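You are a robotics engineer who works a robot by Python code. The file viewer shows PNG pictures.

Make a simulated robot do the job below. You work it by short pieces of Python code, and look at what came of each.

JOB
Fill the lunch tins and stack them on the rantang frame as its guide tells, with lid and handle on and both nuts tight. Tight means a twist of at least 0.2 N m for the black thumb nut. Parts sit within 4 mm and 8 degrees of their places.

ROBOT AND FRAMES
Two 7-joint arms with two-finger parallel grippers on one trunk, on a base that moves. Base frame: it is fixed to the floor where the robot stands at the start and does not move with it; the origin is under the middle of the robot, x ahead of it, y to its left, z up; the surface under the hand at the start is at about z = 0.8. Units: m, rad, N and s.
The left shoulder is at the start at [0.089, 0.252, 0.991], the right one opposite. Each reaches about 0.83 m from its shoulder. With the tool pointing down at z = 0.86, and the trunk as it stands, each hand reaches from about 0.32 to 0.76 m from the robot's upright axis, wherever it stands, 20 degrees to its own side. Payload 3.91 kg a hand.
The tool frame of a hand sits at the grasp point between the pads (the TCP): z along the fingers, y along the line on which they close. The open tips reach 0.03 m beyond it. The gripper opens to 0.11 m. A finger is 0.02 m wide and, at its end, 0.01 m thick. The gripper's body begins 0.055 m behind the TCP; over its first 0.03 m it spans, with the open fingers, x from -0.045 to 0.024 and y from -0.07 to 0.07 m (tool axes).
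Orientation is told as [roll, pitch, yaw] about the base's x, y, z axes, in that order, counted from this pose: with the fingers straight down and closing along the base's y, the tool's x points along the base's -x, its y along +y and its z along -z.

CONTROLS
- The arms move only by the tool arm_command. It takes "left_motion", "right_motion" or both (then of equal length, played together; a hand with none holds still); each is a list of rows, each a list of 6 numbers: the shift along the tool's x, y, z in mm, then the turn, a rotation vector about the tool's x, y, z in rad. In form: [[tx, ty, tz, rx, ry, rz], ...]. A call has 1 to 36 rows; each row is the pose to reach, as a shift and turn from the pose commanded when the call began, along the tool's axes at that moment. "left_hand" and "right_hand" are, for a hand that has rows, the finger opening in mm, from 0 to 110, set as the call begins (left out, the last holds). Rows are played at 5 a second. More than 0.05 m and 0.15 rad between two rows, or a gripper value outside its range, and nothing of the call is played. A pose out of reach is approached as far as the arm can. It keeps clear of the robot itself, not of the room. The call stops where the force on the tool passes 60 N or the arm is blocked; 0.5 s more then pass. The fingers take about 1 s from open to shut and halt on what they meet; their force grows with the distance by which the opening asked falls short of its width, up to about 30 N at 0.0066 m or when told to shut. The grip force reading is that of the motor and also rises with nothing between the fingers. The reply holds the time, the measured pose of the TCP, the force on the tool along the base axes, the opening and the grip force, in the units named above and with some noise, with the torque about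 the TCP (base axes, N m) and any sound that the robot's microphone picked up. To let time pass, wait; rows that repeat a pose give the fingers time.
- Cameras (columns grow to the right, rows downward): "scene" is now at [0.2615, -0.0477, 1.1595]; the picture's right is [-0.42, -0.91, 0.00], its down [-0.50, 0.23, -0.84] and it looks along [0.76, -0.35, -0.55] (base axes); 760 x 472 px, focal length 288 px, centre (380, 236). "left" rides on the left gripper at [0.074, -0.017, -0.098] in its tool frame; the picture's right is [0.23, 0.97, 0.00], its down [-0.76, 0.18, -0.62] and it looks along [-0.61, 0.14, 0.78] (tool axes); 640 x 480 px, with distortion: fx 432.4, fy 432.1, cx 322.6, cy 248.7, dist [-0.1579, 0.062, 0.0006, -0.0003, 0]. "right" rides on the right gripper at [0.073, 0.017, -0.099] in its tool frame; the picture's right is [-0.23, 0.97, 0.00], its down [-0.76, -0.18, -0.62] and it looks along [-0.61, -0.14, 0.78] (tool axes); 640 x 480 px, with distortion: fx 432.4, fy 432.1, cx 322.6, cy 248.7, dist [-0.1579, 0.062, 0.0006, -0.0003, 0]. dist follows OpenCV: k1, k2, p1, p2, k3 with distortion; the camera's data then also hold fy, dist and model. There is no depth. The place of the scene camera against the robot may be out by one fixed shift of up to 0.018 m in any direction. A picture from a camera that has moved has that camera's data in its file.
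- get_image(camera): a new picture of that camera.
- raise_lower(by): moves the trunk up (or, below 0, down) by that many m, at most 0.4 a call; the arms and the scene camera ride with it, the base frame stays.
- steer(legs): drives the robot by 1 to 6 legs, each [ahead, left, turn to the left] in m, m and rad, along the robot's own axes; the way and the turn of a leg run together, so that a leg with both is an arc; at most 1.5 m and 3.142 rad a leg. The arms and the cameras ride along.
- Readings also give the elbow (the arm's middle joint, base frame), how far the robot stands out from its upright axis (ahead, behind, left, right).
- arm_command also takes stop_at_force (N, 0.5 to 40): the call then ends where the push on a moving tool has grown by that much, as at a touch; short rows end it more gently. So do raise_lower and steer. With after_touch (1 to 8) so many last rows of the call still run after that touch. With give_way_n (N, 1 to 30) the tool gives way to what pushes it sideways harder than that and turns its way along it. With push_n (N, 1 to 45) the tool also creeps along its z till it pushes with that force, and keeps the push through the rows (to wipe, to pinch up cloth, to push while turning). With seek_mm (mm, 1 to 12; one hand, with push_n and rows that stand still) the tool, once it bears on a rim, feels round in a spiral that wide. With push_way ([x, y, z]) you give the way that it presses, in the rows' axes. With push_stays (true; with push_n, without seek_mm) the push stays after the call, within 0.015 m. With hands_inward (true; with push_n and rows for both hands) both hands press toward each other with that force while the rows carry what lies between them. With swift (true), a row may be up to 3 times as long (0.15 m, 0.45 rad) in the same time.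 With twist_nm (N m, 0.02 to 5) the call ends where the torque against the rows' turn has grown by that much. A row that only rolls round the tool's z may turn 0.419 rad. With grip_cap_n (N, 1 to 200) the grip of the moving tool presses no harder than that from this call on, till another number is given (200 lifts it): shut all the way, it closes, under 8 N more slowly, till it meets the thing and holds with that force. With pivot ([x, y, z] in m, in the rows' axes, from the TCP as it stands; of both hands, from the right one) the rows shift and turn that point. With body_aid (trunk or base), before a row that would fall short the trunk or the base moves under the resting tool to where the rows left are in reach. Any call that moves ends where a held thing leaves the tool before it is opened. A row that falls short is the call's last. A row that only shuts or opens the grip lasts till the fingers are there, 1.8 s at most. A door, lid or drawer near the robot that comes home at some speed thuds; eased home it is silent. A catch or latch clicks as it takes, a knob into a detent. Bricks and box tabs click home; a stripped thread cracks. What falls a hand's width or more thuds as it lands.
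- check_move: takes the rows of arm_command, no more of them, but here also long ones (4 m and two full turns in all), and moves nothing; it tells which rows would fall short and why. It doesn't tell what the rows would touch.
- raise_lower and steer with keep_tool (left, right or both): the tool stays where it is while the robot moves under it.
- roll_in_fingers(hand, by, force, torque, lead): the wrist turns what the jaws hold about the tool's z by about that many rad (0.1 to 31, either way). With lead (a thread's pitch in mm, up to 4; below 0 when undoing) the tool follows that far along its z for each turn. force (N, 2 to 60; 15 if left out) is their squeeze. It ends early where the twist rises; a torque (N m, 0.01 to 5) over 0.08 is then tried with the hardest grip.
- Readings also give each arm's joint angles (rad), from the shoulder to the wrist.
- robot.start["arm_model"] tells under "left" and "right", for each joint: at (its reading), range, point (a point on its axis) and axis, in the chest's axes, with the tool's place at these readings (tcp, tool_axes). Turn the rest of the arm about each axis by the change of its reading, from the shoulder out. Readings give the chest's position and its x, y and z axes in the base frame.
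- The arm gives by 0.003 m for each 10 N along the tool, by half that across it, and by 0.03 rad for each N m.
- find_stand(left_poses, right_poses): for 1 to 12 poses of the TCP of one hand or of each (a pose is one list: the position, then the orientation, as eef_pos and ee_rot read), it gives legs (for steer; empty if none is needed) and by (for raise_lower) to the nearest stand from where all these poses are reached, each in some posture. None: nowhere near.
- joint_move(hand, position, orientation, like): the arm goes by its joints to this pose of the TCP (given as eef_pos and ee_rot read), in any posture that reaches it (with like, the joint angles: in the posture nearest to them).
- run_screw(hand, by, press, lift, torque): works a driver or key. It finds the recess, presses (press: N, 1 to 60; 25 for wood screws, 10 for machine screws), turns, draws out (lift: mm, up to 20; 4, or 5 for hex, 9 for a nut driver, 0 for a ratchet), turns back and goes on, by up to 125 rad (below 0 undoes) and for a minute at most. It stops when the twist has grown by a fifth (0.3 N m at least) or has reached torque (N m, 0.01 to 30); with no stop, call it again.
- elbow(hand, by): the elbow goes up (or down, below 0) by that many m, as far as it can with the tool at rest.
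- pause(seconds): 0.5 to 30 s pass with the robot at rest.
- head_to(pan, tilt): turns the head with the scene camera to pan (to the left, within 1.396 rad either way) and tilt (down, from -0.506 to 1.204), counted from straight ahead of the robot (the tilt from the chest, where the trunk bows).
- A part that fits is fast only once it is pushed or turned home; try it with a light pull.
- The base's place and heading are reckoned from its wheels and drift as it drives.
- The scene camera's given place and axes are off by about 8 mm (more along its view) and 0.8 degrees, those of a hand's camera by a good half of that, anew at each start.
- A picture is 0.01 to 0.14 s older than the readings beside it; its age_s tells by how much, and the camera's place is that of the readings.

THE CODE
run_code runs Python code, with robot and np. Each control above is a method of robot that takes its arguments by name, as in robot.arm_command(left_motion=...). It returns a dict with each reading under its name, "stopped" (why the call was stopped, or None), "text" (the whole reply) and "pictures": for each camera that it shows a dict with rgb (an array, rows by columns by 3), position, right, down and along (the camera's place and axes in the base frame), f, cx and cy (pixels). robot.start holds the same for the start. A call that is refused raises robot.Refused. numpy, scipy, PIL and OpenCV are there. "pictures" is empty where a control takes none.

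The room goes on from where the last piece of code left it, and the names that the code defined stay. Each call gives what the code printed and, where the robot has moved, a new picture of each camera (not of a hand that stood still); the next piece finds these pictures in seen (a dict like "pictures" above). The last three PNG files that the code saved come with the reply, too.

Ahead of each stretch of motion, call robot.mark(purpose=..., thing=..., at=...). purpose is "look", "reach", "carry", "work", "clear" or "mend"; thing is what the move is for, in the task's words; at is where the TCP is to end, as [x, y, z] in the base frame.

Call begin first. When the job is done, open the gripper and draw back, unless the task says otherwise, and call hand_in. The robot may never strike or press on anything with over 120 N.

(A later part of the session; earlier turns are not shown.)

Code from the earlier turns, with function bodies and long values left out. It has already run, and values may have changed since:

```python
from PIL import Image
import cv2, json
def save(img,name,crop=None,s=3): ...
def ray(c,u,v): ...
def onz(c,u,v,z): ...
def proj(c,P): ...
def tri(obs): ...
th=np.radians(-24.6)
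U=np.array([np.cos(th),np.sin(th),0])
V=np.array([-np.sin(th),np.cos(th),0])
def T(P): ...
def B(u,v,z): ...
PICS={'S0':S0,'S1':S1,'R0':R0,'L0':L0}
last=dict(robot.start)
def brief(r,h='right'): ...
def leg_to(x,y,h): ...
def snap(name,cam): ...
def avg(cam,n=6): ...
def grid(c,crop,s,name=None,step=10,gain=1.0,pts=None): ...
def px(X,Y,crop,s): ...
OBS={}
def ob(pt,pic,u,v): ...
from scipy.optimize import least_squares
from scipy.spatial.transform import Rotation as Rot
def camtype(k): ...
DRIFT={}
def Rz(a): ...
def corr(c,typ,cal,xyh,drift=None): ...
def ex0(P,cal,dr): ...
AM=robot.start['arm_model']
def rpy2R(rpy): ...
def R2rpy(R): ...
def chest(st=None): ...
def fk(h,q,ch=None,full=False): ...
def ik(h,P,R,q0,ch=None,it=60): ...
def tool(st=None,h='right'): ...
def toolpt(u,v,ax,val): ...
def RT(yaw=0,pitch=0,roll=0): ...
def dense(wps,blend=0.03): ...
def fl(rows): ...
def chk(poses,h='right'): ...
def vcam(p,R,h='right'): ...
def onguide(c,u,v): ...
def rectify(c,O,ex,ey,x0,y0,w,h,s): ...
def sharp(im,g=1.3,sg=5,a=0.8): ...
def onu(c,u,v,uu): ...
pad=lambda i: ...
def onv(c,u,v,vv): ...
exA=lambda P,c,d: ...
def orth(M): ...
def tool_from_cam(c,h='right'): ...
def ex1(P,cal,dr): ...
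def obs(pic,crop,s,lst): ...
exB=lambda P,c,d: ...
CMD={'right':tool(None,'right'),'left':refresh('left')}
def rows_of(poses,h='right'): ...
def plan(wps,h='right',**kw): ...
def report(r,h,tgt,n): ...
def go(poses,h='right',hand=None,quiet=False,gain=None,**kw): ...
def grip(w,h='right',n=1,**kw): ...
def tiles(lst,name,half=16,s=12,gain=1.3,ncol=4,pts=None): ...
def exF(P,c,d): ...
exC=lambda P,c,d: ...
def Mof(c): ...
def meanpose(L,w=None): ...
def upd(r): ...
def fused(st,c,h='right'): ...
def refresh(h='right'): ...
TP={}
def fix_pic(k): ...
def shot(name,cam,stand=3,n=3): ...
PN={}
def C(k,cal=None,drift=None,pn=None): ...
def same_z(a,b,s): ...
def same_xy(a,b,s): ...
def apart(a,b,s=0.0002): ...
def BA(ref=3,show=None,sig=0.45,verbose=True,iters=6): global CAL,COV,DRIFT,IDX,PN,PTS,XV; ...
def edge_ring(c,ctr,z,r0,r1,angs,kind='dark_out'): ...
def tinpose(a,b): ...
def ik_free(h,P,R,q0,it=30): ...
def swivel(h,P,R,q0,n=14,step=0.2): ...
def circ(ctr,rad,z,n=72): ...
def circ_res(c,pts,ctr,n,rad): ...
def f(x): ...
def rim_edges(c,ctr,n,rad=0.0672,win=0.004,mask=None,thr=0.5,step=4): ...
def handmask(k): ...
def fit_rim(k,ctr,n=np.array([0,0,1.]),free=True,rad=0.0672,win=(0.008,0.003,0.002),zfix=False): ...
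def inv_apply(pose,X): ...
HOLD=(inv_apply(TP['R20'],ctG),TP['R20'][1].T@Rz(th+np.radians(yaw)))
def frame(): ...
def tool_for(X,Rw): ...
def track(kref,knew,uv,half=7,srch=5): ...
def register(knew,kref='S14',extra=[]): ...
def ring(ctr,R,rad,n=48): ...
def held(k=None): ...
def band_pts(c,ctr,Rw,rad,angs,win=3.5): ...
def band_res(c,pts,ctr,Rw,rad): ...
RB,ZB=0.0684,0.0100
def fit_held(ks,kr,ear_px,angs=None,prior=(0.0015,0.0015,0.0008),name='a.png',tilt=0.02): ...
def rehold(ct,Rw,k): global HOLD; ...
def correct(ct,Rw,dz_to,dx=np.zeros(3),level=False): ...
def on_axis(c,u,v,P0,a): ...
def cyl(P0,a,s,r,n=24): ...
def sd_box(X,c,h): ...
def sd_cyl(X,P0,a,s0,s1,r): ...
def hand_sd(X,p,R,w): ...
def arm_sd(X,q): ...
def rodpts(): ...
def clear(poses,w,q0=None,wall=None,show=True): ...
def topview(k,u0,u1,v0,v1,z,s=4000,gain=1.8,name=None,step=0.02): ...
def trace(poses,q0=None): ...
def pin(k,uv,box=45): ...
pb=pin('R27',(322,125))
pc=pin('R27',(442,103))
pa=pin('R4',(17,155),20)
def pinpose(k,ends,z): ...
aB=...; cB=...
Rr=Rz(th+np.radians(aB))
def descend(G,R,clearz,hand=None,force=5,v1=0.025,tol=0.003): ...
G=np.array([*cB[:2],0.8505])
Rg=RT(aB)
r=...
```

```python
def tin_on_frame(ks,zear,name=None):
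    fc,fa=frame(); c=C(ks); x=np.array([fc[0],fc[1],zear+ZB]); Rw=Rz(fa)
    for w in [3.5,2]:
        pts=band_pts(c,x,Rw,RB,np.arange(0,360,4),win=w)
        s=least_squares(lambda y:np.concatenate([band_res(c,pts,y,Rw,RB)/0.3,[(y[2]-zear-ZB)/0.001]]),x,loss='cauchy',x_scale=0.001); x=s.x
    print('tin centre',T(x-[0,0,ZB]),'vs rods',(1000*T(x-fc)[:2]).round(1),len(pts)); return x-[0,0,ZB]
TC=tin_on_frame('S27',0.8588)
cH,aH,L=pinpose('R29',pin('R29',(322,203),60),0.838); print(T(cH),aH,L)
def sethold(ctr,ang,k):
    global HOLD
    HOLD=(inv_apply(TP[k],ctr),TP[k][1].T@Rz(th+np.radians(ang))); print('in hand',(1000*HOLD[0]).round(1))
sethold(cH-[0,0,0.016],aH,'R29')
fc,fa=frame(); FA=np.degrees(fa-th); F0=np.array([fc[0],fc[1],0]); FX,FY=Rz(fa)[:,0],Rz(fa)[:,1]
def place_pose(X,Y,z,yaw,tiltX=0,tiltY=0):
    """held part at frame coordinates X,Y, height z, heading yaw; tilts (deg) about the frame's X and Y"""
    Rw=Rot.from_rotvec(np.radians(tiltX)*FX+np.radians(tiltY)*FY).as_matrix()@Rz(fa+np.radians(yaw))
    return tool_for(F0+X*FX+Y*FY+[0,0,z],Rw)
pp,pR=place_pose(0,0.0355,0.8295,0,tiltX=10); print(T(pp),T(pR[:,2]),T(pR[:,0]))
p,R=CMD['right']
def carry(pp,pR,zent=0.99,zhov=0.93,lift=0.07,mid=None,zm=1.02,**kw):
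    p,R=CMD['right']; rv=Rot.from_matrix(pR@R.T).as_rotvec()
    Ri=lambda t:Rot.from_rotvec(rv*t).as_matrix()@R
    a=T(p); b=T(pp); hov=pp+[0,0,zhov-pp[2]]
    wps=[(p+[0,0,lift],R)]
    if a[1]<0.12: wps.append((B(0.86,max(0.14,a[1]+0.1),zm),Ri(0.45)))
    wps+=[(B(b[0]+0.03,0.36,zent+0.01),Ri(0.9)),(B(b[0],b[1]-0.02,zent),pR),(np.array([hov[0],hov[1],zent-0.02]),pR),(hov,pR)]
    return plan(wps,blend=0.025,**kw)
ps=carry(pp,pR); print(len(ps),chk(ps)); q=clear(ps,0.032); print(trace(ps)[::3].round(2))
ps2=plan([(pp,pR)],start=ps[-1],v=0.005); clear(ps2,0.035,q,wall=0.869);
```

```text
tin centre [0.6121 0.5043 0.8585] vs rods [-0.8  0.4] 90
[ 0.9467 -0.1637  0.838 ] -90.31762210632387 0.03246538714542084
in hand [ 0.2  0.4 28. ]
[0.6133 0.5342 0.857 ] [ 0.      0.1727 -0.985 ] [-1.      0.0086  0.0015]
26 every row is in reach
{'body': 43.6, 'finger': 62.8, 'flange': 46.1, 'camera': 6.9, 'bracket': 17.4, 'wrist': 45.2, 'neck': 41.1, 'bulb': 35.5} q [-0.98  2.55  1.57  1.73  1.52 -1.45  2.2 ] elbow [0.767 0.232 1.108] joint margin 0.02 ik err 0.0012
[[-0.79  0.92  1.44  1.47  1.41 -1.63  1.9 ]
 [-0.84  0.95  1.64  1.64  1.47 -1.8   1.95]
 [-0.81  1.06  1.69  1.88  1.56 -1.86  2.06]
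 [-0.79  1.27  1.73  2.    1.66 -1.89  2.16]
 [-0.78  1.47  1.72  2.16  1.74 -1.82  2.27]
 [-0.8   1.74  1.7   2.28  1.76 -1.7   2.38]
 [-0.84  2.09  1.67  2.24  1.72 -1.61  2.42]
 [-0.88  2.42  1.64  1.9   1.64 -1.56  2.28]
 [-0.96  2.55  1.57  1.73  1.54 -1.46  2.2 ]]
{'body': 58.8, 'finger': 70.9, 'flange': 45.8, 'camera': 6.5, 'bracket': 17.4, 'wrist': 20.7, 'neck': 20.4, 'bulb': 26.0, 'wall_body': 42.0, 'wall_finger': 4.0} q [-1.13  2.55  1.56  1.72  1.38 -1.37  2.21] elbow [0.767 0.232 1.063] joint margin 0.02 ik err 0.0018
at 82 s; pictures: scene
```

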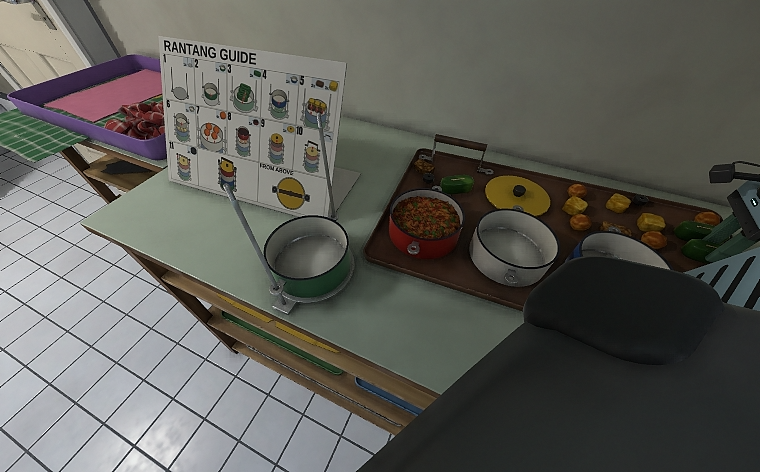

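```python
m_=AM['right']; AX=np.array(m_['axis']); AX/=np.linalg.norm(AX,axis=1)[:,None]; PT=np.array(m_['point']); Q0=np.array(m_['at']); RG=np.array(m_['range'])
KK=np.array([[[0,-a[2],a[1]],[a[2],0,-a[0]],[-a[1],a[0],0]] for a in AX]); K2=KK@KK; TCP0=np.array(m_['tcp']); TR0=orth(np.array(m_['tool_axes']).T)
def fkb(Q):
    n=len(Q); R=np.tile(np.eye(3),(n,1,1)); t=np.zeros((n,3)); pts=[];axs=[]
    for i in range(7):
        pts.append(R@PT[i]+t); axs.append(R@AX[i]); d=Q[:,i]-Q0[i]
        Ri=np.eye(3)+np.sin(d)[:,None,None]*KK[i]+(1-np.cos(d))[:,None,None]*K2[i]
        t=t+np.einsum('nij,nj->ni',R,PT[i]-Ri@PT[i]); R=R@Ri
    return R@TCP0+t,R@TR0,np.stack(pts,1),np.stack(axs,1)
def ikb(P,R,Q,margin,it=25):
    lo=RG[:,0]+margin; hi=RG[:,1]-margin; Q=np.clip(Q,lo,hi)
    for k in range(it):
        p,r,pts,axs=fkb(Q); E=R@r.transpose(0,2,1)
        e=np.concatenate([P-p,0.2*Rot.from_matrix(E).as_rotvec()],1)
        J=np.concatenate([np.cross(axs,p[:,None]-pts),0.2*axs],2).transpose(0,2,1); act=np.ones(Q.shape,bool)
        for _ in range(2):
            Ja=J*act[:,None,:]; dq=(Ja.transpose(0,2,1)@np.linalg.solve(Ja@Ja.transpose(0,2,1)+1e-4*np.eye(6),e[...,None]))[...,0]
            act&=~(((Q<=lo+1e-6)&(dq<0))|((Q>=hi-1e-6)&(dq>0)))
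        dq*=np.minimum(1,0.4/np.abs(dq).max(1))[:,None]; Q=np.clip(Q+dq,lo,hi)
    return Q,np.linalg.norm(e,axis=1)
LIST={'farroll':(B(.613,.534,.857),RT(0,0,10)),'farroll_hi':(B(.613,.534,.99),RT(0,0,10)),'midroll':(B(.613,.504,.857),RT(90)),'midroll_hi':(B(.613,.504,1.0),RT(90)),'tin_hi':(B(.613,.436,1.13),RT(0)),
'tofu':(B(.575,.52,.91),RT(0,-10)),'tofu2':(B(.651,.52,.91),RT(0,10)),'patty':(B(.589,.528,.97),RT(45)),'lid':(B(.613,.504,1.12),RT(45)),'handle':(B(.613,.504,1.16),RT(0)),'nutF':(B(.527,.504,1.09),RT(60)),'nutB':(B(.699,.504,1.09),RT(60)),
'blue':(B(.807,-.056,.86),RT(3)),'blue_hi':(B(.807,-.056,.95),RT(3)),'white':(B(.79,.114,.86),RT(3)),'white_hi':(B(.79,.114,.95),RT(3)),'red':(B(.781,.277,.86),RT(3)),'red_hi':(B(.781,.277,.95),RT(3)),
'rollC':(B(.998,-.161,.85),RT(90)),'pattyR':(B(1.046,-.18,.85),RT(0)),'nut2':(B(1.071,-.067,.84),RT(0)),'tempe1':(B(.985,.415,.84),RT(0)),'handleP':(B(1.034,.348,.9),RT(90)),'tofuB':(B(1.036,-.02,.85),RT(0))}
seeds=np.array([[-0.5,2.3,1.0,1.7,2.0,-1.3,1.0],[-0.8,1.0,1.6,1.5,1.4,-1.6,0.5],[1.5,2.3,-1.5,1.6,2.0,-1.3,0.3],[-0.9,1.7,1.7,2.0,1.7,-1.6,1.0]])
cp,cR=chest(); x0,y0,h0=last['robot x, y, heading']; O=np.array([x0,y0,0])
def margins(du,dv,dh,dz=0,names=None):
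    names=names or list(LIST); Rh=Rz(np.radians(dh)); cp2=O+du*U+dv*V+Rh@(cp-O)+[0,0,dz]; cR2=Rh@cR
    P=np.repeat(np.array([cR2.T@(LIST[n][0]-cp2) for n in names]),len(seeds),0); R=np.repeat(np.array([cR2.T@LIST[n][1] for n in names]),len(seeds),0)
    Q=np.tile(seeds,(len(names),1)); best=np.full(len(names),-1.0)
    for mg in [0.0,0.05,0.1,0.15,0.25]:
        Q,e=ikb(P,R,Q,mg,it=25 if mg==0 else 12); ok=(e<0.0005).reshape(len(names),-1).any(1); best[ok]=mg
    return best
print('cand',list(LIST))
for cand in [(0,0,0),(0,0.06,0),(0,0.1,0),(0,0,10),(0,0.04,10),(0,0,20),(0,0.04,20),(-0.03,0.05,10),(0,0.08,10),(0,0.0,30)]:
    m=margins(*cand); print(cand,{n:float(x) for n,x in zip(LIST,m) if x<0.15})
```

```text
cand ['farroll', 'farroll_hi', 'midroll', 'midroll_hi', 'tin_hi', 'tofu', 'tofu2', 'patty', 'lid', 'handle', 'nutF', 'nutB', 'blue', 'blue_hi', 'white', 'white_hi', 'red', 'red_hi', 'rollC', 'pattyR', 'nut2', 'tempe1', 'handleP', 'tofuB']
(0, 0, 0) {'tin_hi': 0.05, 'lid': -1.0, 'handle': -1.0, 'nutF': -1.0, 'nutB': 0.0}
(0, 0.06, 0) {'lid': 0.05, 'handle': 0.0, 'nutF': -1.0}
(0, 0.1, 0) {'handle': 0.1, 'nutF': 0.0, 'pattyR': -1.0}
(0, 0, 10) {'handle': 0.1, 'nutF': 0.05}
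(0, 0.04, 10) {'nutF': 0.1, 'pattyR': -1.0}
(0, 0, 20) {'pattyR': -1.0}
(0, 0.04, 20) {'pattyR': -1.0}
(-0.03, 0.05, 10) {'pattyR': -1.0, 'nut2': -1.0}
(0, 0.08, 10) {'pattyR': -1.0}
(0, 0.0, 30) {'pattyR': -1.0, 'nut2': -1.0}
at 82 s; pictures: none, as the robot has not moved
```

```python
for cand in [(0,0,15),(0,-0.02,15),(0,-0.02,20),(0,-0.04,20),(0,-0.04,25),(0.004,0,18)]:
    m=margins(*cand); print(cand,{n:float(x) for n,x in zip(LIST,m) if x<0.25})
def sols(name,du,dv,dh,mg):
    Rh=Rz(np.radians(dh)); cp2=O+du*U+dv*V+Rh@(cp-O); cR2=Rh@cR
    P=np.tile(cR2.T@(LIST[name][0]-cp2),(len(seeds),1)); R=np.tile(cR2.T@LIST[name][1],(len(seeds),1,1))
    Q,e=ikb(P,R,seeds.copy(),mg,40); el=fkb(Q)[2][:,3]
    for q,e_,x in zip(Q,e,el):
        if e_<0.0005: print('  ',name,q.round(2),T(cp2+cR2@x).round(2))
sols('farroll',0,0,0,0.15)
for n in ['farroll','midroll','nutF','handle','blue','blue_hi','white','white_hi','red','red_hi','rollC']: sols(n,0,0,17,0.15)
r=robot.find_stand(right_poses=[[*LIST[n][0],*R2rpy(LIST[n][1])] for n in ['nutF','handle','lid','midroll','nut2','blue','white','tempe1']]); print(r['text'])
```

```text
(0, 0, 15) {'handle': 0.15, 'nutF': 0.15, 'blue_hi': 0.15, 'white': 0.15, 'white_hi': 0.15}
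(0, -0.02, 15) {'handle': 0.15, 'nutF': 0.1, 'blue_hi': 0.15, 'white': 0.15, 'white_hi': 0.15}
(0, -0.02, 20) {'blue_hi': 0.15, 'white': 0.15, 'white_hi': 0.15}
(0, -0.04, 20) {'handle': 0.15, 'nutF': 0.15, 'blue_hi': 0.15, 'white': 0.15, 'white_hi': 0.15}
(0, -0.04, 25) {'blue_hi': 0.15, 'white': 0.15, 'white_hi': 0.15, 'pattyR': -1.0}
(0.004, 0, 18) {'nutF': 0.15, 'blue_hi': 0.15, 'white': 0.15, 'white_hi': 0.15, 'red': 0.15, 'red_hi': 0.15}
   farroll [ 1.55  0.47 -0.96  1.72  1.02 -1.79  2.04] [0.73 0.23 0.94]
   farroll [-0.5   2.25  0.73  2.03  1.57 -0.95  2.39] [0.77 0.28 1.19]
   farroll [-0.79  2.12  1.12  2.03  1.45 -1.18  2.37] [0.8  0.27 1.13]
   farroll [ 1.34  0.9  -0.75  2.03  1.12 -1.77  2.2 ] [0.77 0.25 0.95]
   farroll [-1.    2.08  1.38  2.03  1.39 -1.29  2.36] [0.8  0.26 1.09]
   midroll [-0.6   2.19  0.88  2.02  1.67 -1.17  0.75] [0.78 0.28 1.16]
   midroll [-0.84  2.11  1.19  2.02  1.57 -1.34  0.76] [0.8  0.27 1.12]
   midroll [ 1.42  0.94 -0.85  2.02  1.27 -1.85  0.68] [0.78 0.25 0.97]
   midroll [-1.    2.09  1.39  2.02  1.52 -1.43  0.75] [0.8  0.26 1.09]
   nutF [-0.2   2.4   1.1   1.92  2.18 -1.52  1.32] [0.73 0.27 1.28]
   nutF [-0.69  2.34  1.73  1.92  1.96 -1.86  1.5 ] [0.75 0.32 1.18]
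   nutF [-0.16  2.42  1.05  1.92  2.2  -1.49  1.3 ] [0.73 0.27 1.29]
   nutF [-0.69  2.34  1.73  1.92  1.96 -1.86  1.5 ] [0.75 0.32 1.18]
   handle [-0.02  2.34  0.96  1.7   2.24 -1.7   2.08] [0.74 0.23 1.29]
   handle [-0.27  2.26  1.32  1.7   2.1  -1.86  2.19] [0.76 0.25 1.25]
   handle [ 0.11  2.42  0.76  1.7   2.34 -1.6   1.99] [0.72 0.22 1.32]
   handle [-0.26  2.26  1.31  1.7   2.1  -1.86  2.19] [0.76 0.25 1.25]
   blue [-0.77  0.24  1.55  2.09  1.36 -1.74  0.48] [ 0.53 -0.18  1.  ]
   blue [-0.83  0.25  1.52  2.09  1.4  -1.67  0.49] [ 0.53 -0.19  1.02]
   blue [-0.92  0.25  1.49  2.09  1.44 -1.58  0.51] [ 0.53 -0.19  1.05]
   blue_hi [-0.93  0.29  1.77  2.09  1.59 -1.82  0.53] [ 0.54 -0.19  1.06]
   blue_hi [-0.9   0.29  1.78  2.09  1.58 -1.86  0.53] [ 0.54 -0.19  1.05]
   blue_hi [-0.94  0.28  1.77  2.09  1.6  -1.81  0.53] [ 0.54 -0.19  1.07]
   white [-0.68  0.57  1.37  2.35  1.36 -1.78  1.09] [ 0.64 -0.15  0.99]
   white [-0.81  0.59  1.39  2.35  1.4  -1.67  1.11] [ 0.64 -0.16  1.03]
   white [-0.99  0.62  1.41  2.35  1.45 -1.51  1.13] [ 0.65 -0.16  1.07]
   white_hi [-0.95  0.64  1.74  2.34  1.68 -1.78  1.15] [ 0.65 -0.15  1.07]
   white_hi [-0.86  0.66  1.72  2.34  1.65 -1.85  1.16] [ 0.66 -0.15  1.05]
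   white_hi [-0.88  0.65  1.73  2.34  1.66 -1.84  1.16] [ 0.66 -0.15  1.06]
   red [-0.25  1.03  0.93  2.27  1.32 -1.86  1.55] [ 0.76 -0.02  0.97]
   red [-0.76  1.16  1.24  2.27  1.43 -1.58  1.6 ] [ 0.78 -0.03  1.05]
   red [ 1.21  2.02 -1.09  2.27  1.63 -1.08  1.62] [0.78 0.   1.19]
   red [-1.    1.18  1.4   2.27  1.47 -1.48  1.61] [ 0.78 -0.03  1.08]
   red_hi [-0.71  1.2   1.5   2.26  1.63 -1.84  1.63] [ 0.78 -0.02  1.06]
   red_hi [-0.78  1.2   1.56  2.26  1.64 -1.81  1.63] [ 0.78 -0.02  1.07]
   red_hi [ 1.18  2.18 -0.84  2.26  1.9  -1.21  1.5 ] [ 0.75 -0.01  1.24]
   red_hi [-0.93  1.19  1.66  2.26  1.67 -1.75  1.62] [ 0.78 -0.03  1.08]
   rollC [-0.75  0.77  1.58  1.    1.28 -1.64 -1.6 ] [ 0.69 -0.12  1.03]
   rollC [-0.87  0.77  1.5   1.    1.45 -1.54 -1.58] [ 0.69 -0.13  1.05]
   rollC [ 1.96  2.33 -1.85  1.    1.88 -1.3  -1.6 ] [ 0.7  -0.12  1.11]
   rollC [-0.88  0.78  1.49  1.    1.46 -1.54 -1.58] [ 0.69 -0.13  1.05]
legs: []
by: -0.1
at 82 s; pictures: scene
```

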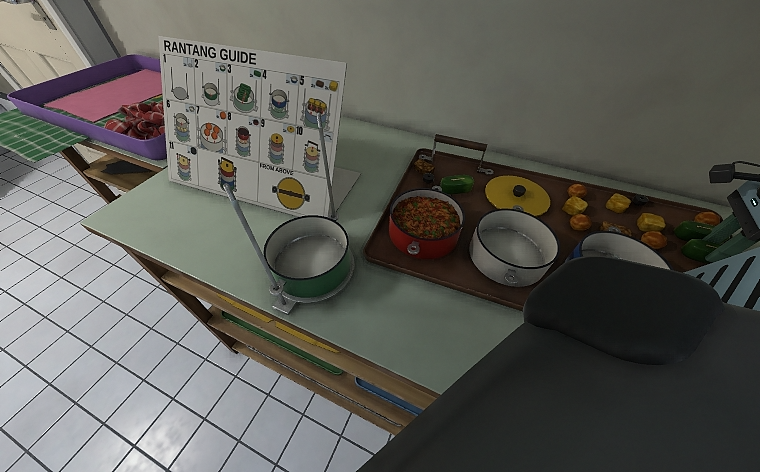

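```python
import contextlib
@contextlib.contextmanager
def atstand(du,dv,dh):
    sv=(last['chest position'],last['chest axes']); Rh=Rz(np.radians(dh))
    last['chest position']=O+du*U+dv*V+Rh@(cp-O); last['chest axes']=(Rh@cR).T
    try: yield
    finally: last['chest position'],last['chest axes']=sv
for cand in [(0,-0.03,19),(0,-0.05,19),(0,-0.02,14)]:
  m=margins(*cand); print(cand,{n:float(x) for n,x in zip(LIST,m) if x<0.25})
  with atstand(*cand):
    for q0 in [[-0.85,2.1,1.3,1.9,1.6,-1.4,2.2],[-0.4,2.3,0.9,1.9,1.9,-1.2,2.2]]:
        for nm,pose,w in [('far',(pp,pR),0.035),('near',(B(.613,.474,.857),RT(180,0,10)),0.035),('mid',(B(.613,.504,.857),RT(90)),0.08)]:
            q=np.array(q0); q[6]={'far':2.2,'near':-0.9,'mid':0.7}[nm]
            hov=(pose[0]+[0,0,0.13],pose[1]); q,e=ik('right',*hov,q); print(' ',nm,end=' '); clear(plan([pose],start=hov,v=0.02),w,q)
```

```text
(0, -0.03, 19) {'handle': 0.15, 'nutF': 0.15, 'blue_hi': 0.15, 'white': 0.15, 'white_hi': 0.15}
  far {'body': 58.8, 'finger': 70.9, 'flange': 45.8, 'camera': 6.4, 'bracket': 17.4, 'wrist': 23.2, 'neck': 14.5, 'bulb': 14.1} q [-0.92  2.11  1.27  1.95  1.44 -1.24  2.34] elbow [0.791 0.257 1.106] joint margin 0.24 ik err 0.0
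  near {'body': 59.0, 'finger': 71.0, 'flange': 46.0, 'camera': 5.1, 'bracket': 16.1, 'wrist': 23.7, 'neck': 11.3, 'bulb': 10.2} q [-0.9   2.13  1.25  1.93  1.69 -1.49 -0.87] elbow [0.789 0.262 1.109] joint margin 0.25 ik err 0.0
  mid {'body': 26.0, 'finger': 26.0, 'flange': 46.0, 'camera': 77.3, 'bracket': 72.8, 'wrist': 23.4, 'neck': 13.1, 'bulb': 12.7} q [-0.9   2.12  1.26  1.94  1.57 -1.37  0.72] elbow [0.79  0.259 1.109] joint margin 0.25 ik err 0.0
  far {'body': 58.8, 'finger': 70.9, 'flange': 45.8, 'camera': 6.4, 'bracket': 17.4, 'wrist': 23.5, 'neck': 16.8, 'bulb': 17.1} q [-0.54  2.24  0.77  1.95  1.59 -0.97  2.36] elbow [0.77  0.272 1.179] joint margin 0.32 ik err 0.0
  near {'body': 59.0, 'finger': 71.0, 'flange': 46.0, 'camera': 5.1, 'bracket': 16.1, 'wrist': 22.5, 'neck': 14.4, 'bulb': 13.6} q [-0.54  2.26  0.76  1.93  1.86 -1.23 -0.92] elbow [0.767 0.277 1.181] joint margin 0.3 ik err 0.0
  mid {'body': 26.0, 'finger': 26.0, 'flange': 46.0, 'camera': 77.3, 'bracket': 72.8, 'wrist': 22.9, 'neck': 16.2, 'bulb': 16.6} q [-0.54  2.25  0.78  1.94  1.74 -1.11  0.7 ] elbow [0.769 0.273 1.18 ] joint margin 0.32 ik err 0.0
(0, -0.05, 19) {'handle': 0.15, 'nutF': 0.15, 'blue_hi': 0.15, 'white': 0.15, 'white_hi': 0.15}
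  far {'body': 58.8, 'finger': 70.9, 'flange': 45.8, 'camera': 6.4, 'bracket': 17.4, 'wrist': 22.6, 'neck': 16.1, 'bulb': 16.2} q [-0.92  2.16  1.28  1.87  1.46 -1.24  2.31] elbow [0.784 0.252 1.106] joint margin 0.23 ik err 0.0
  near {'body': 59.0, 'finger': 71.0, 'flange': 46.0, 'camera': 5.1, 'bracket': 16.1, 'wrist': 23.0, 'neck': 13.2, 'bulb': 12.1} q [-0.91  2.18  1.26  1.85  1.7  -1.49 -0.9 ] elbow [0.781 0.257 1.11 ] joint margin 0.25 ik err 0.0
  mid {'body': 26.0, 'finger': 26.0, 'flange': 46.0, 'camera': 77.3, 'bracket': 72.8, 'wrist': 22.8, 'neck': 14.8, 'bulb': 14.8} q [-0.91  2.17  1.27  1.87  1.59 -1.37  0.69] elbow [0.783 0.254 1.109] joint margin 0.24 ik err 0.0
  far {'body': 58.8, 'finger': 70.9, 'flange': 45.8, 'camera': 6.4, 'bracket': 17.4, 'wrist': 22.6, 'neck': 18.6, 'bulb': 19.7} q [-0.57  2.29  0.79  1.87  1.63 -0.96  2.32] elbow [0.762 0.267 1.179] joint margin 0.28 ik err 0.0
  near {'body': 59.0, 'finger': 71.0, 'flange': 46.0, 'camera': 5.1, 'bracket': 16.1, 'wrist': 22.2, 'neck': 16.4, 'bulb': 16.1} q [-0.57  2.31  0.78  1.85  1.9  -1.23 -0.96] elbow [0.758 0.271 1.181] joint margin 0.26 ik err 0.0
  mid {'body': 26.0, 'finger': 26.0, 'flange': 46.0, 'camera': 77.3, 'bracket': 72.8, 'wrist': 22.3, 'neck': 18.0, 'bulb': 19.2} q [-0.56  2.29  0.79  1.87  1.77 -1.1   0.66] elbow [0.761 0.268 1.18 ] joint margin 0.27 ik err 0.0
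(0, -0.02, 14) {'lid': 0.15, 'handle': 0.15, 'nutF': 0.1, 'blue_hi': 0.15, 'white': 0.15, 'white_hi': 0.15}
  far {'body': 58.8, 'finger': 70.9, 'flange': 45.8, 'camera': 6.4, 'bracket': 17.4, 'wrist': 22.9, 'neck': 15.4, 'bulb': 15.2} q [-0.93  2.23  1.29  1.9   1.45 -1.24  2.32] elbow [0.787 0.254 1.107] joint margin 0.22 ik err 0.0
  near {'body': 59.0, 'finger': 71.0, 'flange': 46.0, 'camera': 5.1, 'bracket': 16.1, 'wrist': 23.3, 'neck': 12.3, 'bulb': 11.2} q [-0.91  2.25  1.26  1.88  1.7  -1.48 -0.88] elbow [0.784 0.259 1.111] joint margin 0.24 ik err 0.0
  mid {'body': 26.0, 'finger': 26.0, 'flange': 46.0, 'camera': 77.3, 'bracket': 72.8, 'wrist': 23.1, 'neck': 14.0, 'bulb': 13.8} q [-0.92  2.24  1.28  1.9   1.58 -1.36  0.71] elbow [0.786 0.256 1.11 ] joint margin 0.23 ik err 0.0
  far {'body': 58.8, 'finger': 70.9, 'flange': 45.8, 'camera': 6.4, 'bracket': 17.4, 'wrist': 22.9, 'neck': 18.1, 'bulb': 19.1} q [-0.58  2.37  0.81  1.9   1.63 -0.95  2.33] elbow [0.763 0.271 1.184] joint margin 0.2 ik err 0.0
  near {'body': 59.0, 'finger': 71.0, 'flange': 46.0, 'camera': 5.1, 'bracket': 16.1, 'wrist': 22.2, 'neck': 16.0, 'bulb': 15.5} q [-0.58  2.38  0.81  1.88  1.9  -1.21 -0.95] elbow [0.76  0.275 1.186] joint margin 0.18 ik err 0.0
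  mid {'body': 26.0, 'finger': 26.0, 'flange': 46.0, 'camera': 77.3, 'bracket': 72.8, 'wrist': 22.5, 'neck': 17.7, 'bulb': 18.7} q [-0.58  2.37  0.82  1.9   1.77 -1.09  0.68] elbow [0.762 0.272 1.185] joint margin 0.2 ik err 0.0
at 82 s; pictures: none, as the robot has not moved
```

```python
robot.mark(purpose="carry", thing="green roll", at=[*pp])
p,R=CMD['right']; r=go(plan([(p+[0,0,0.10],R)],v=0.03))
shot('R30','right',3,2); print(pin('R30',(322,203),60),pin('R29',(322,203),60))
def drive(u,v,h):
    x0,y0,h0=last['robot x, y, heading']; P=B(u,v,0); lg=leg_to(P[0],P[1],h); old={k:tool(None,k) for k in CMD}
    r=upd(robot.steer(legs=[lg])); print(lg,r['stopped'],r['robot x, y, heading'],r['stands out'])
    for k in CMD: CMD[k]=refresh(k)
    return r
uv0=T(O); r=drive(uv0[0],uv0[1]-0.04,h0+np.radians(19))
print(T(CMD['right'][0]),T(np.array([*last['robot x, y, heading'][:2],0])))
r=upd(robot.head_to(pan=-0.93,tilt=0.82)); refresh()
shot('S31','scene',4,6); shot('R31','right',4,3);
```

```text
stopped: None | t 83.3 F [ 1.1 -0.5 -0.7] M [-0.04  0.02 -0.04] w 0.0308 ff 11.3 | q [-0.871, 0.962, 1.7, 1.459, 1.443, -1.826, 1.894] elbow [ 0.653 -0.228  1.067]
  T [ 0.9466 -0.1641  0.9498] err mm [ 1.1  0.1 -0.7] deg [0.02 0.08 0.26] rows 6 read-cam [-1.  -0.2 -0.1] chest z 1.1003
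   ['stops so far: 1, the hardest at 64 N']
(array([309.2528, 156.1174]), array([336.0427, 248.7972])) (array([309.0976, 156.1612]), array([335.8823, 248.5547]))
[-0.03769583876946854, -0.0137991348186767, 0.33161255787892263] None [0.2382, -0.0225, 0.96] [0.59, 0.305, 0.387, 0.827]
[1.0003 0.0477 0.9496] [0.2259 0.0787 0.    ]
at 86 s; pictures: scene, right, left
```

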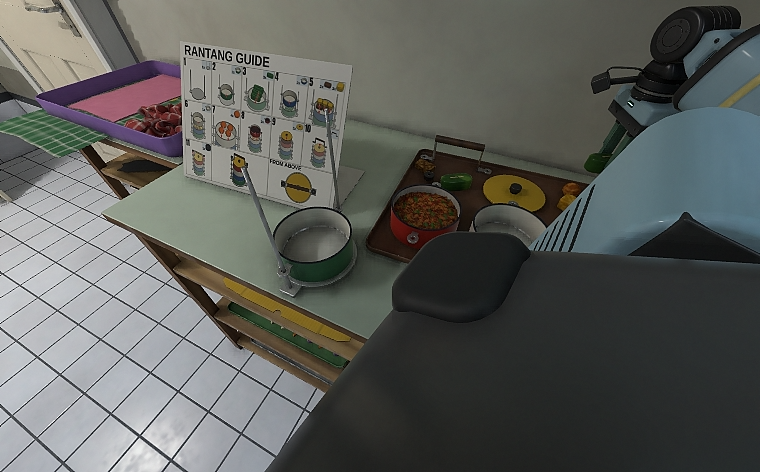

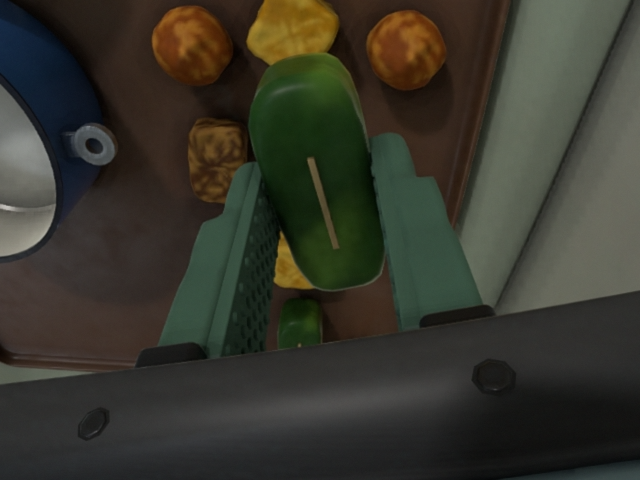

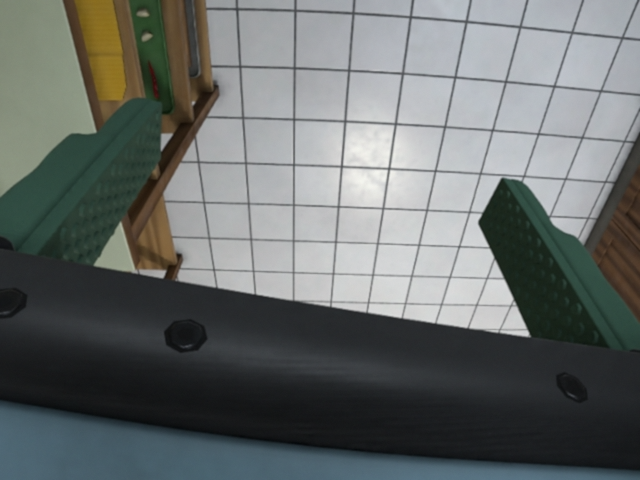

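```python
names=['Rf_top','Rb_top','Rf_foot','g_tl','g_tr','g_bl','fa_c','g_foot','nut1','hhole_l','hhole_r','knob','red_ear','red_ear2']
c=C('S31'); lst=[('S31',*proj(c,PTS[n])[0]) for n in names]+[('R31',*proj(C('R31'),PTS['blue_ear2'])[0])]
tiles(lst,'a.png',half=12,s=12,gain=1.7,ncol=5,pts=True); print(names)
```

```text
0 S31 origin 234 153
1 S31 origin 317 96
2 S31 origin 280 274
3 S31 origin 171 28
4 S31 origin 343 53
5 S31 origin 174 163
6 S31 origin 288 175
7 S31 origin 355 158
8 S31 origin 419 162
9 S31 origin 414 144
10 S31 origin 477 158
11 S31 origin 506 174
12 S31 origin 403 225
13 S31 origin 426 173
14 R31 origin 80 136
['Rf_top', 'Rb_top', 'Rf_foot', 'g_tl', 'g_tr', 'g_bl', 'fa_c', 'g_foot', 'nut1', 'hhole_l', 'hhole_r', 'knob', 'red_ear', 'red_ear2']
at 86 s; pictures: a.png
```

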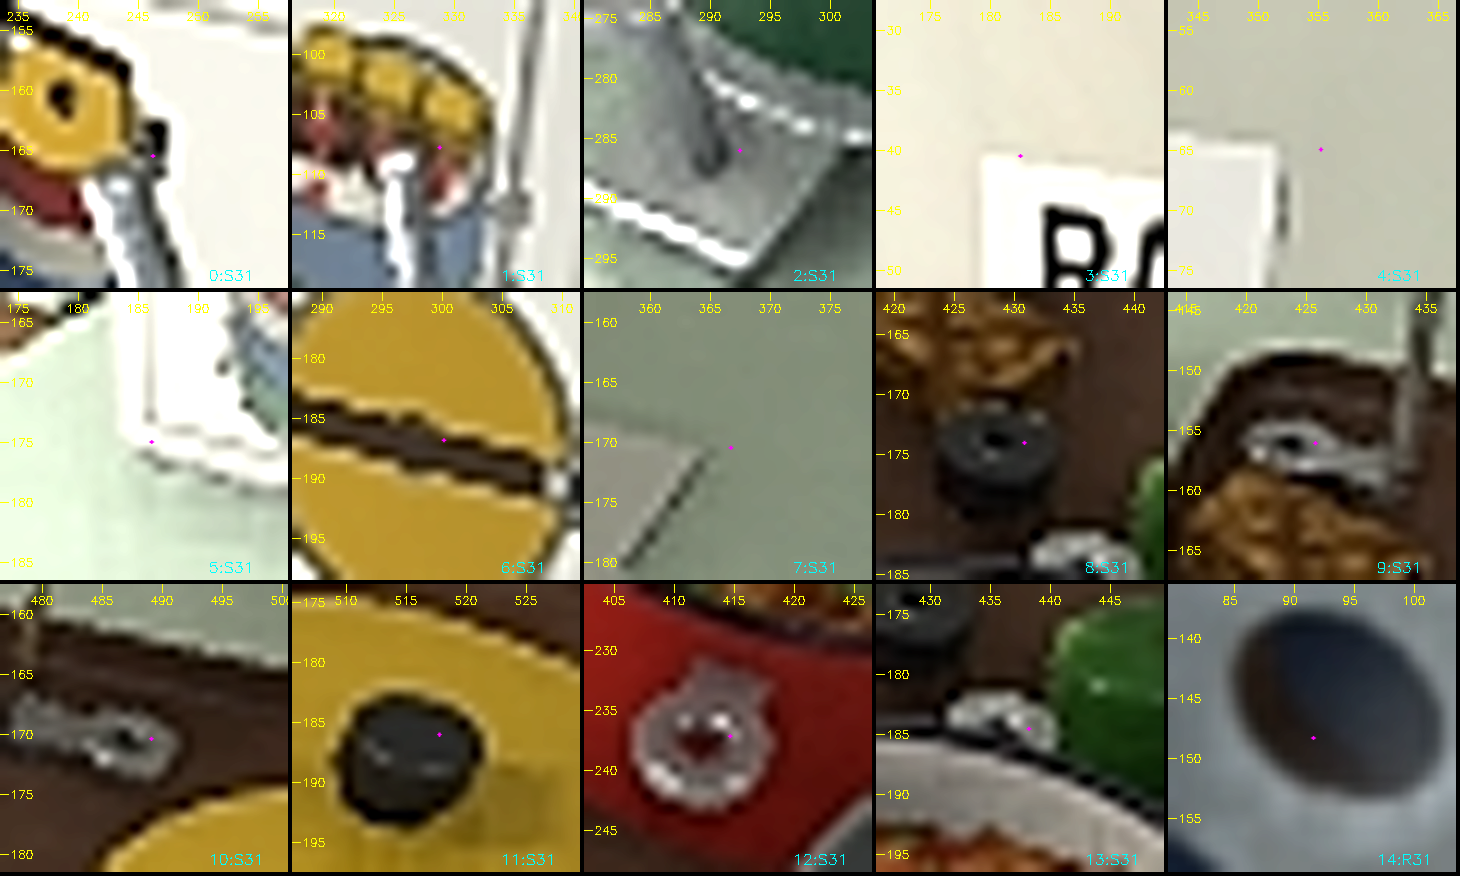

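```python
for n,uv in zip(names,[(243.0,166.3),(326.0,108.5),(290.0,286.8),(179.2,40.3),(352.0,64.4),(183.4,175.3),(297.3,187.0),(364.5,170.7),(428.5,173.8),(423.5,156),(487,170.3),(515.5,186.2),(412.3,237.2),(436,184.3)]): ob(n,'S31',*uv)
ob('blue_ear2','R31',93.5,145.5)
for n,a,b in [('pinB1',pb[0],(704.3,244.6)),('pinB2',pb[1],(725.8,250.2)),('pinC1',pc[0],(695.2,225.9)),('pinC2',pc[1],(715.7,230.1))]: ob(n,'R27',*a); ob(n,'S27',*b)
for n in ['g_tl','g_tr','g_bl','fa_c','g_foot','nut1','hhole_l','knob','red_ear','white_ear','Rf_top']:
    src='S14' if 'S14' in OBS[n] else 'S11'
    uv=track(src,'S27',OBS[n][src])
    if uv is not None: ob(n,'S27',*uv)
    if src=='S11':
        uv=track(src,'S14',OBS[n][src])
        if uv is not None: ob(n,'S14',*uv)
BA(ref=4,show=['R','blue','white','red','nut','pin','hh','knob'],iters=8); print(DRIFT)
def register(knew,kref='S31',extra=[]):
    cr=C(kref); X=[PTS[n] for n in ['g_tl','g_tr','g_bl','fa_c','x_a','x_b','p1','g_foot','hhole_l','hhole_r','nut1','knob','red_ear','Rf_foot','Rf_top']]
    X+=[onz(cr,103,215,0.803),onz(cr,367,243,0.818),onz(cr,421,149,0.818),onz(cr,190,390,0.0),onz(cr,100,330,0.0),onz(cr,60,400,0.0),onz(cr,37,97,0.87),onz(cr,150,61,0.87)]+extra
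    good=[]
    for x in X:
        uv=track(kref,knew,proj(cr,x)[0])
        if uv is not None: good.append((x,uv))
    X=np.array([g[0] for g in good]); uv=np.array([g[1] for g in good]); sg=np.array([.0008]*3+[.0015]*3)
    s=least_squares(lambda n:np.concatenate([((proj(C(knew,pn=n),X)-uv)/0.15).ravel(),n/sg]),np.zeros(6),x_scale=0.001,loss='soft_l1')
    PN[knew]=s.x; print(knew,'registered on',len(X),'pn',(s.x*1000).round(1),'med px',np.median(np.abs(s.fun[:-6])*0.15).round(2))
TC=tin_on_frame('S31',0.8588)
def setframe():
    global fc,fa,FA,F0,FX,FY
    fc,fa=frame(); FA=np.degrees(fa-th); F0=np.array([fc[0],fc[1],0]); FX,FY=Rz(fa)[:,0],Rz(fa)[:,1]; print('frame',T(fc),FA)
setframe()
pp,pR=place_pose(0,0.036,0.8295,0,tiltX=9)
def carry(pp,pR,zent=0.99,zhov=0.93,lift=0.07,zm=1.0,**kw):
    p,R=CMD['right']; rv=Rot.from_matrix(pR@R.T).as_rotvec()
    Ri=lambda t:Rot.from_rotvec(rv*t).as_matrix()@R
    a=T(p); b=T(pp); hov=pp+[0,0,zhov-pp[2]]
    wps=[(p+[0,0,lift],R)] if lift else []
    if a[1]<0.12: wps.append((B(0.86,max(0.17,a[1]+0.12),zm),Ri(0.45)))
    wps+=[(B(b[0]+0.035,0.37,zent+0.01),Ri(0.9)),(B(b[0],b[1]-0.03,zent),pR),(np.array([hov[0],hov[1],zent-0.02]),pR),(hov,pR)]
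    return plan(wps,blend=0.025,**kw)
ps=carry(pp,pR,lift=0); print(len(ps),chk(ps)); q=clear(ps,0.032); print(trace(ps)[::3].round(2))
ps2=plan([(pp,pR)],start=ps[-1],v=0.005); clear(ps2,0.035,q,wall=0.869);
```

```text
scene [ 0.0068  0.0019 -0.0099 -0.0029  0.0149 -0.0016  0.0045 -0.0023  0.0014] right [ 0.0013  0.0004  0.009  -0.0117 -0.0067  0.0012] sd [0.0002 0.0009 0.0012 0.0012 0.0013 0.001 ] {'hx': 0.0097, 'yo': 0.0012, 'zt': 0.0298, 'D': 0.1723}
rms px 0.29 tool 0.7 big pn {}
red_ear [0.6908 0.3428 0.8552] [0.9 0.7 1.6] {'S0': (-0.0, -0.4), 'S1': (-0.1, -0.1), 'S2': (-0.0, -0.1), 'L0': (-0.0, 0.1), 'S10': (-0.1, -0.1), 'S11': (0.0, 0.1), 'S31': (0.1, -0.1), 'S27': (-0.0, 0.2), 'S14': (0.0, 0.2)}
white_ear [0.701  0.179  0.8552] [0.9 0.8 1.6] {'S0': (0.3, 0.1), 'S1': (-0.3, 0.0), 'S2': (0.1, 0.3), 'R0': (0.6, 0.6), 'S10': (-0.0, 0.3), 'S11': (1.0, -0.3)}
blue_ear [0.7177 0.0085 0.8554] [0.9 0.8 1.6] {'S0': (0.1, 0.2), 'S1': (-0.2, -0.3), 'R0': (-0.3, -0.6)}
knob [0.9752 0.1901 0.8305] [1.1 0.9 1.8] {'S0': (-0.2, 0.4), 'S1': (0.3, 0.3), 'S2': (0.0, -0.7), 'S10': (-0.2, 0.2), 'S11': (0.3, 0.3), 'R10': (0.3, -0.0), 'S31': (-0.1, -0.3), 'S27': (0.3, -0.0), 'S14': (0.1, 0.1)}
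hhole_r [1.0389 0.2648 0.8122] [1.4 1.  1.7] {'S0': (1.2, 0.3), 'S1': (-0.1, -0.2), 'S2': (-0.2, 0.1), 'R4': (-0.1, 0.3), 'S10': (0.1, 0.2), 'S11': (0.2, 0.4), 'S31': (-0.1, -0.1)}
hhole_l [1.0285 0.4367 0.8122] [1.2 1.  1.7] {'R6': (-0.0, 0.0), 'S2': (-0.1, -0.1), 'S0': (-1.1, 0.2), 'S10': (0.1, -0.1), 'S11': (-0.1, 0.0), 'R9': (-0.1, 0.2), 'S31': (0.1, 0.0), 'S27': (-0.1, 0.1), 'S14': (-0.2, 0.1)}
nut1 [0.9409 0.393  0.8216] [1.1 0.9 1.7] {'R4': (0.2, -0.2), 'S2': (0.2, 0.6), 'S10': (0.1, -0.2), 'S11': (0.1, -0.0), 'R9': (0.0, -0.1), 'R14': (-0.1, 0.1), 'S31': (0.2, 0.2)}
red_ear2 [0.8628 0.3536 0.8553] [0.9 0.9 1.6] {'S10': (0.1, 0.1), 'S11': (-0.1, 0.0), 'S31': (-0.0, 0.1)}
white_ear2 [0.8729 0.1902 0.8552] [0.9 0.9 1.6] {'S10': (0.1, -0.4), 'S11': (-0.1, 0.1)}
blue_ear2 [0.8896 0.0198 0.8554] [0.8 0.7 1.6] {'S10': (-0.0, -0.2), 'S11': (-0.7, 0.3), 'R15': (-0.4, 0.2), 'S15': (-0.1, -0.3), 'R31': (-0.1, -0.1)}
nut2 [ 1.0716 -0.0645  0.8214] [1.3 1.3 1.7] {'S10': (-0.2, -0.4), 'S11': (0.3, -0.3), 'R10': (0.1, -0.3), 'S15': (0.2, -0.0)}
Rb_top [0.6973 0.5057 1.0575] [1.  0.8 1.6] {'R14': (0.4, -0.4), 'S14': (-0.2, -0.7), 'S31': (-0.1, -0.4)}
Rf_top [0.525  0.5056 1.0578] [1.  0.8 1.6] {'R14': (-0.4, -0.1), 'S14': (-0.1, -0.2), 'S31': (-0.2, -0.0), 'S27': (-0.0, 0.0)}
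Rb_foot [0.6973 0.5057 0.808 ] [1.  0.8 1.8] {'R14': (0.4, 0.1), 'S14': (0.3, 0.0), 'R13': (-0.3, 0.1)}
Rf_foot [0.525  0.5056 0.8081] [1.  0.8 1.8] {'R14': (0.1, 0.1), 'S14': (0.1, 0.4), 'S31': (0.2, 0.0)}
pinB1 [ 0.9462 -0.1461  0.8368] [1.2 1.1 2.1] {'R27': (0.0, -0.0), 'S27': (0.0, 0.0)}
pinB2 [ 0.9458 -0.178   0.8376] [1.3 1.2 2.1] {'R27': (-0.0, 0.0), 'S27': (-0.1, -0.0)}
pinC1 [ 0.998  -0.1429  0.8364] [1.3 1.2 2.3] {'R27': (0.0, -0.0), 'S27': (0.2, 0.1)}
pinC2 [ 0.9996 -0.1747  0.8381] [1.3 1.5 2.4] {'R27': (-0.0, 0.1), 'S27': (-0.3, -0.1)}
{0: array([ 0.0004, -0.001 ,  0.0112]), 1: array([-0.0039, -0.0008,  0.0073]), 2: array([-0.0068,  0.0025,  0.0039]), 3: array([-0.0003,  0.0003,  0.0036])}
tin centre [0.6101 0.5058 0.8581] vs rods [-1.1  0.2] 85
frame [0.6112 0.5057 1.0577] 0.020290872403802965
20 every row is in reach
{'body': 42.4, 'finger': 63.0, 'flange': 46.6, 'camera': 10.1, 'bracket': 20.4, 'wrist': 49.8, 'neck': 35.0, 'bulb': 23.1} q [-0.99  2.12  1.6   1.9   1.51 -1.51  2.28] elbow [0.787 0.254 1.1  ] joint margin 0.09 ik err 0.0001
[[-0.87  0.95  1.71  1.51  1.45 -1.84  1.9 ]
 [-0.83  0.93  1.76  1.87  1.56 -1.9   1.94]
 [-0.8   1.04  1.78  2.15  1.69 -1.9   2.05]
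 [-0.8   1.28  1.75  2.33  1.75 -1.81  2.25]
 [-0.82  1.64  1.72  2.36  1.75 -1.71  2.41]
 [-0.88  1.99  1.67  2.07  1.64 -1.64  2.35]
 [-0.98  2.12  1.61  1.9   1.53 -1.52  2.28]]
{'body': 58.9, 'finger': 71.0, 'flange': 46.1, 'camera': 9.6, 'bracket': 20.4, 'wrist': 23.4, 'neck': 13.3, 'bulb': 13.3, 'wall_body': 43.8, 'wall_finger': 3.4} q [-1.12  2.13  1.53  1.9   1.4  -1.37  2.29] elbow [0.787 0.255 1.073] joint margin 0.04 ik err 0.0
at 86 s; pictures: scene
```

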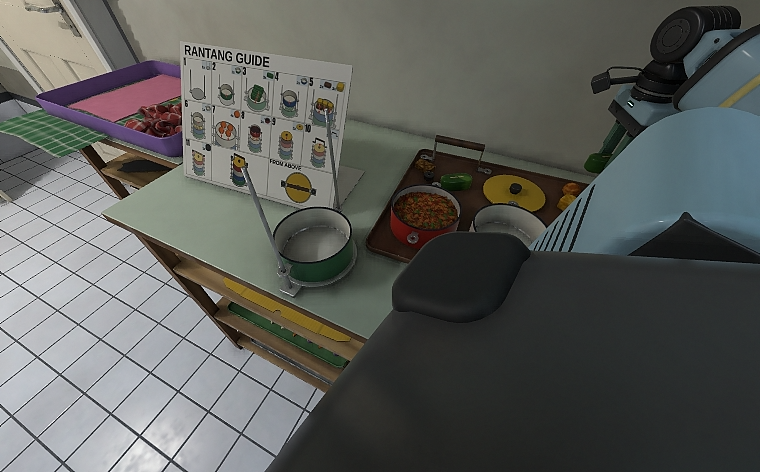

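```python
robot.mark(purpose="carry", thing="green roll", at=[*pp])
r=go(ps); shot('R32','right',4,3); shot('S32','scene',4,3)
ct,n,pts=fit_rim('R32',np.array([*TC[:2],0.8665]),free=False,win=(0.005,0.002))
grid(PICS['R32'],(0,0,640,380),2,'a.png',gain=1.6,step=20,pts=pts)
grid(PICS['S32'],(200,30,480,310),4,'b.png',gain=1.6,step=20);
```

```text
stopped: None | t 90.5 F [ 0.5 -0.4 -0.4] M [-0.03  0.02 -0.01] w 0.0308 ff 11.0 | q [-0.859, 2.131, 1.412, 1.902, 1.562, -1.417, 2.285] elbow [0.784 0.251 1.126]
  T [0.6103 0.5369 0.9297] err mm [-1.1 -0.  -0.3] deg [-0.04  0.03  0.16] rows 20 read-cam [-0.6  0.4 -0.6] chest z 1.104
   ['stops so far: 1, the hardest at 64 N']
R32 rim [0.6117 0.5063 0.8667] n [0. 0. 1.] pts 46 med mm 0.05
at 90 s; pictures: scene, right, a.png, b.png
```

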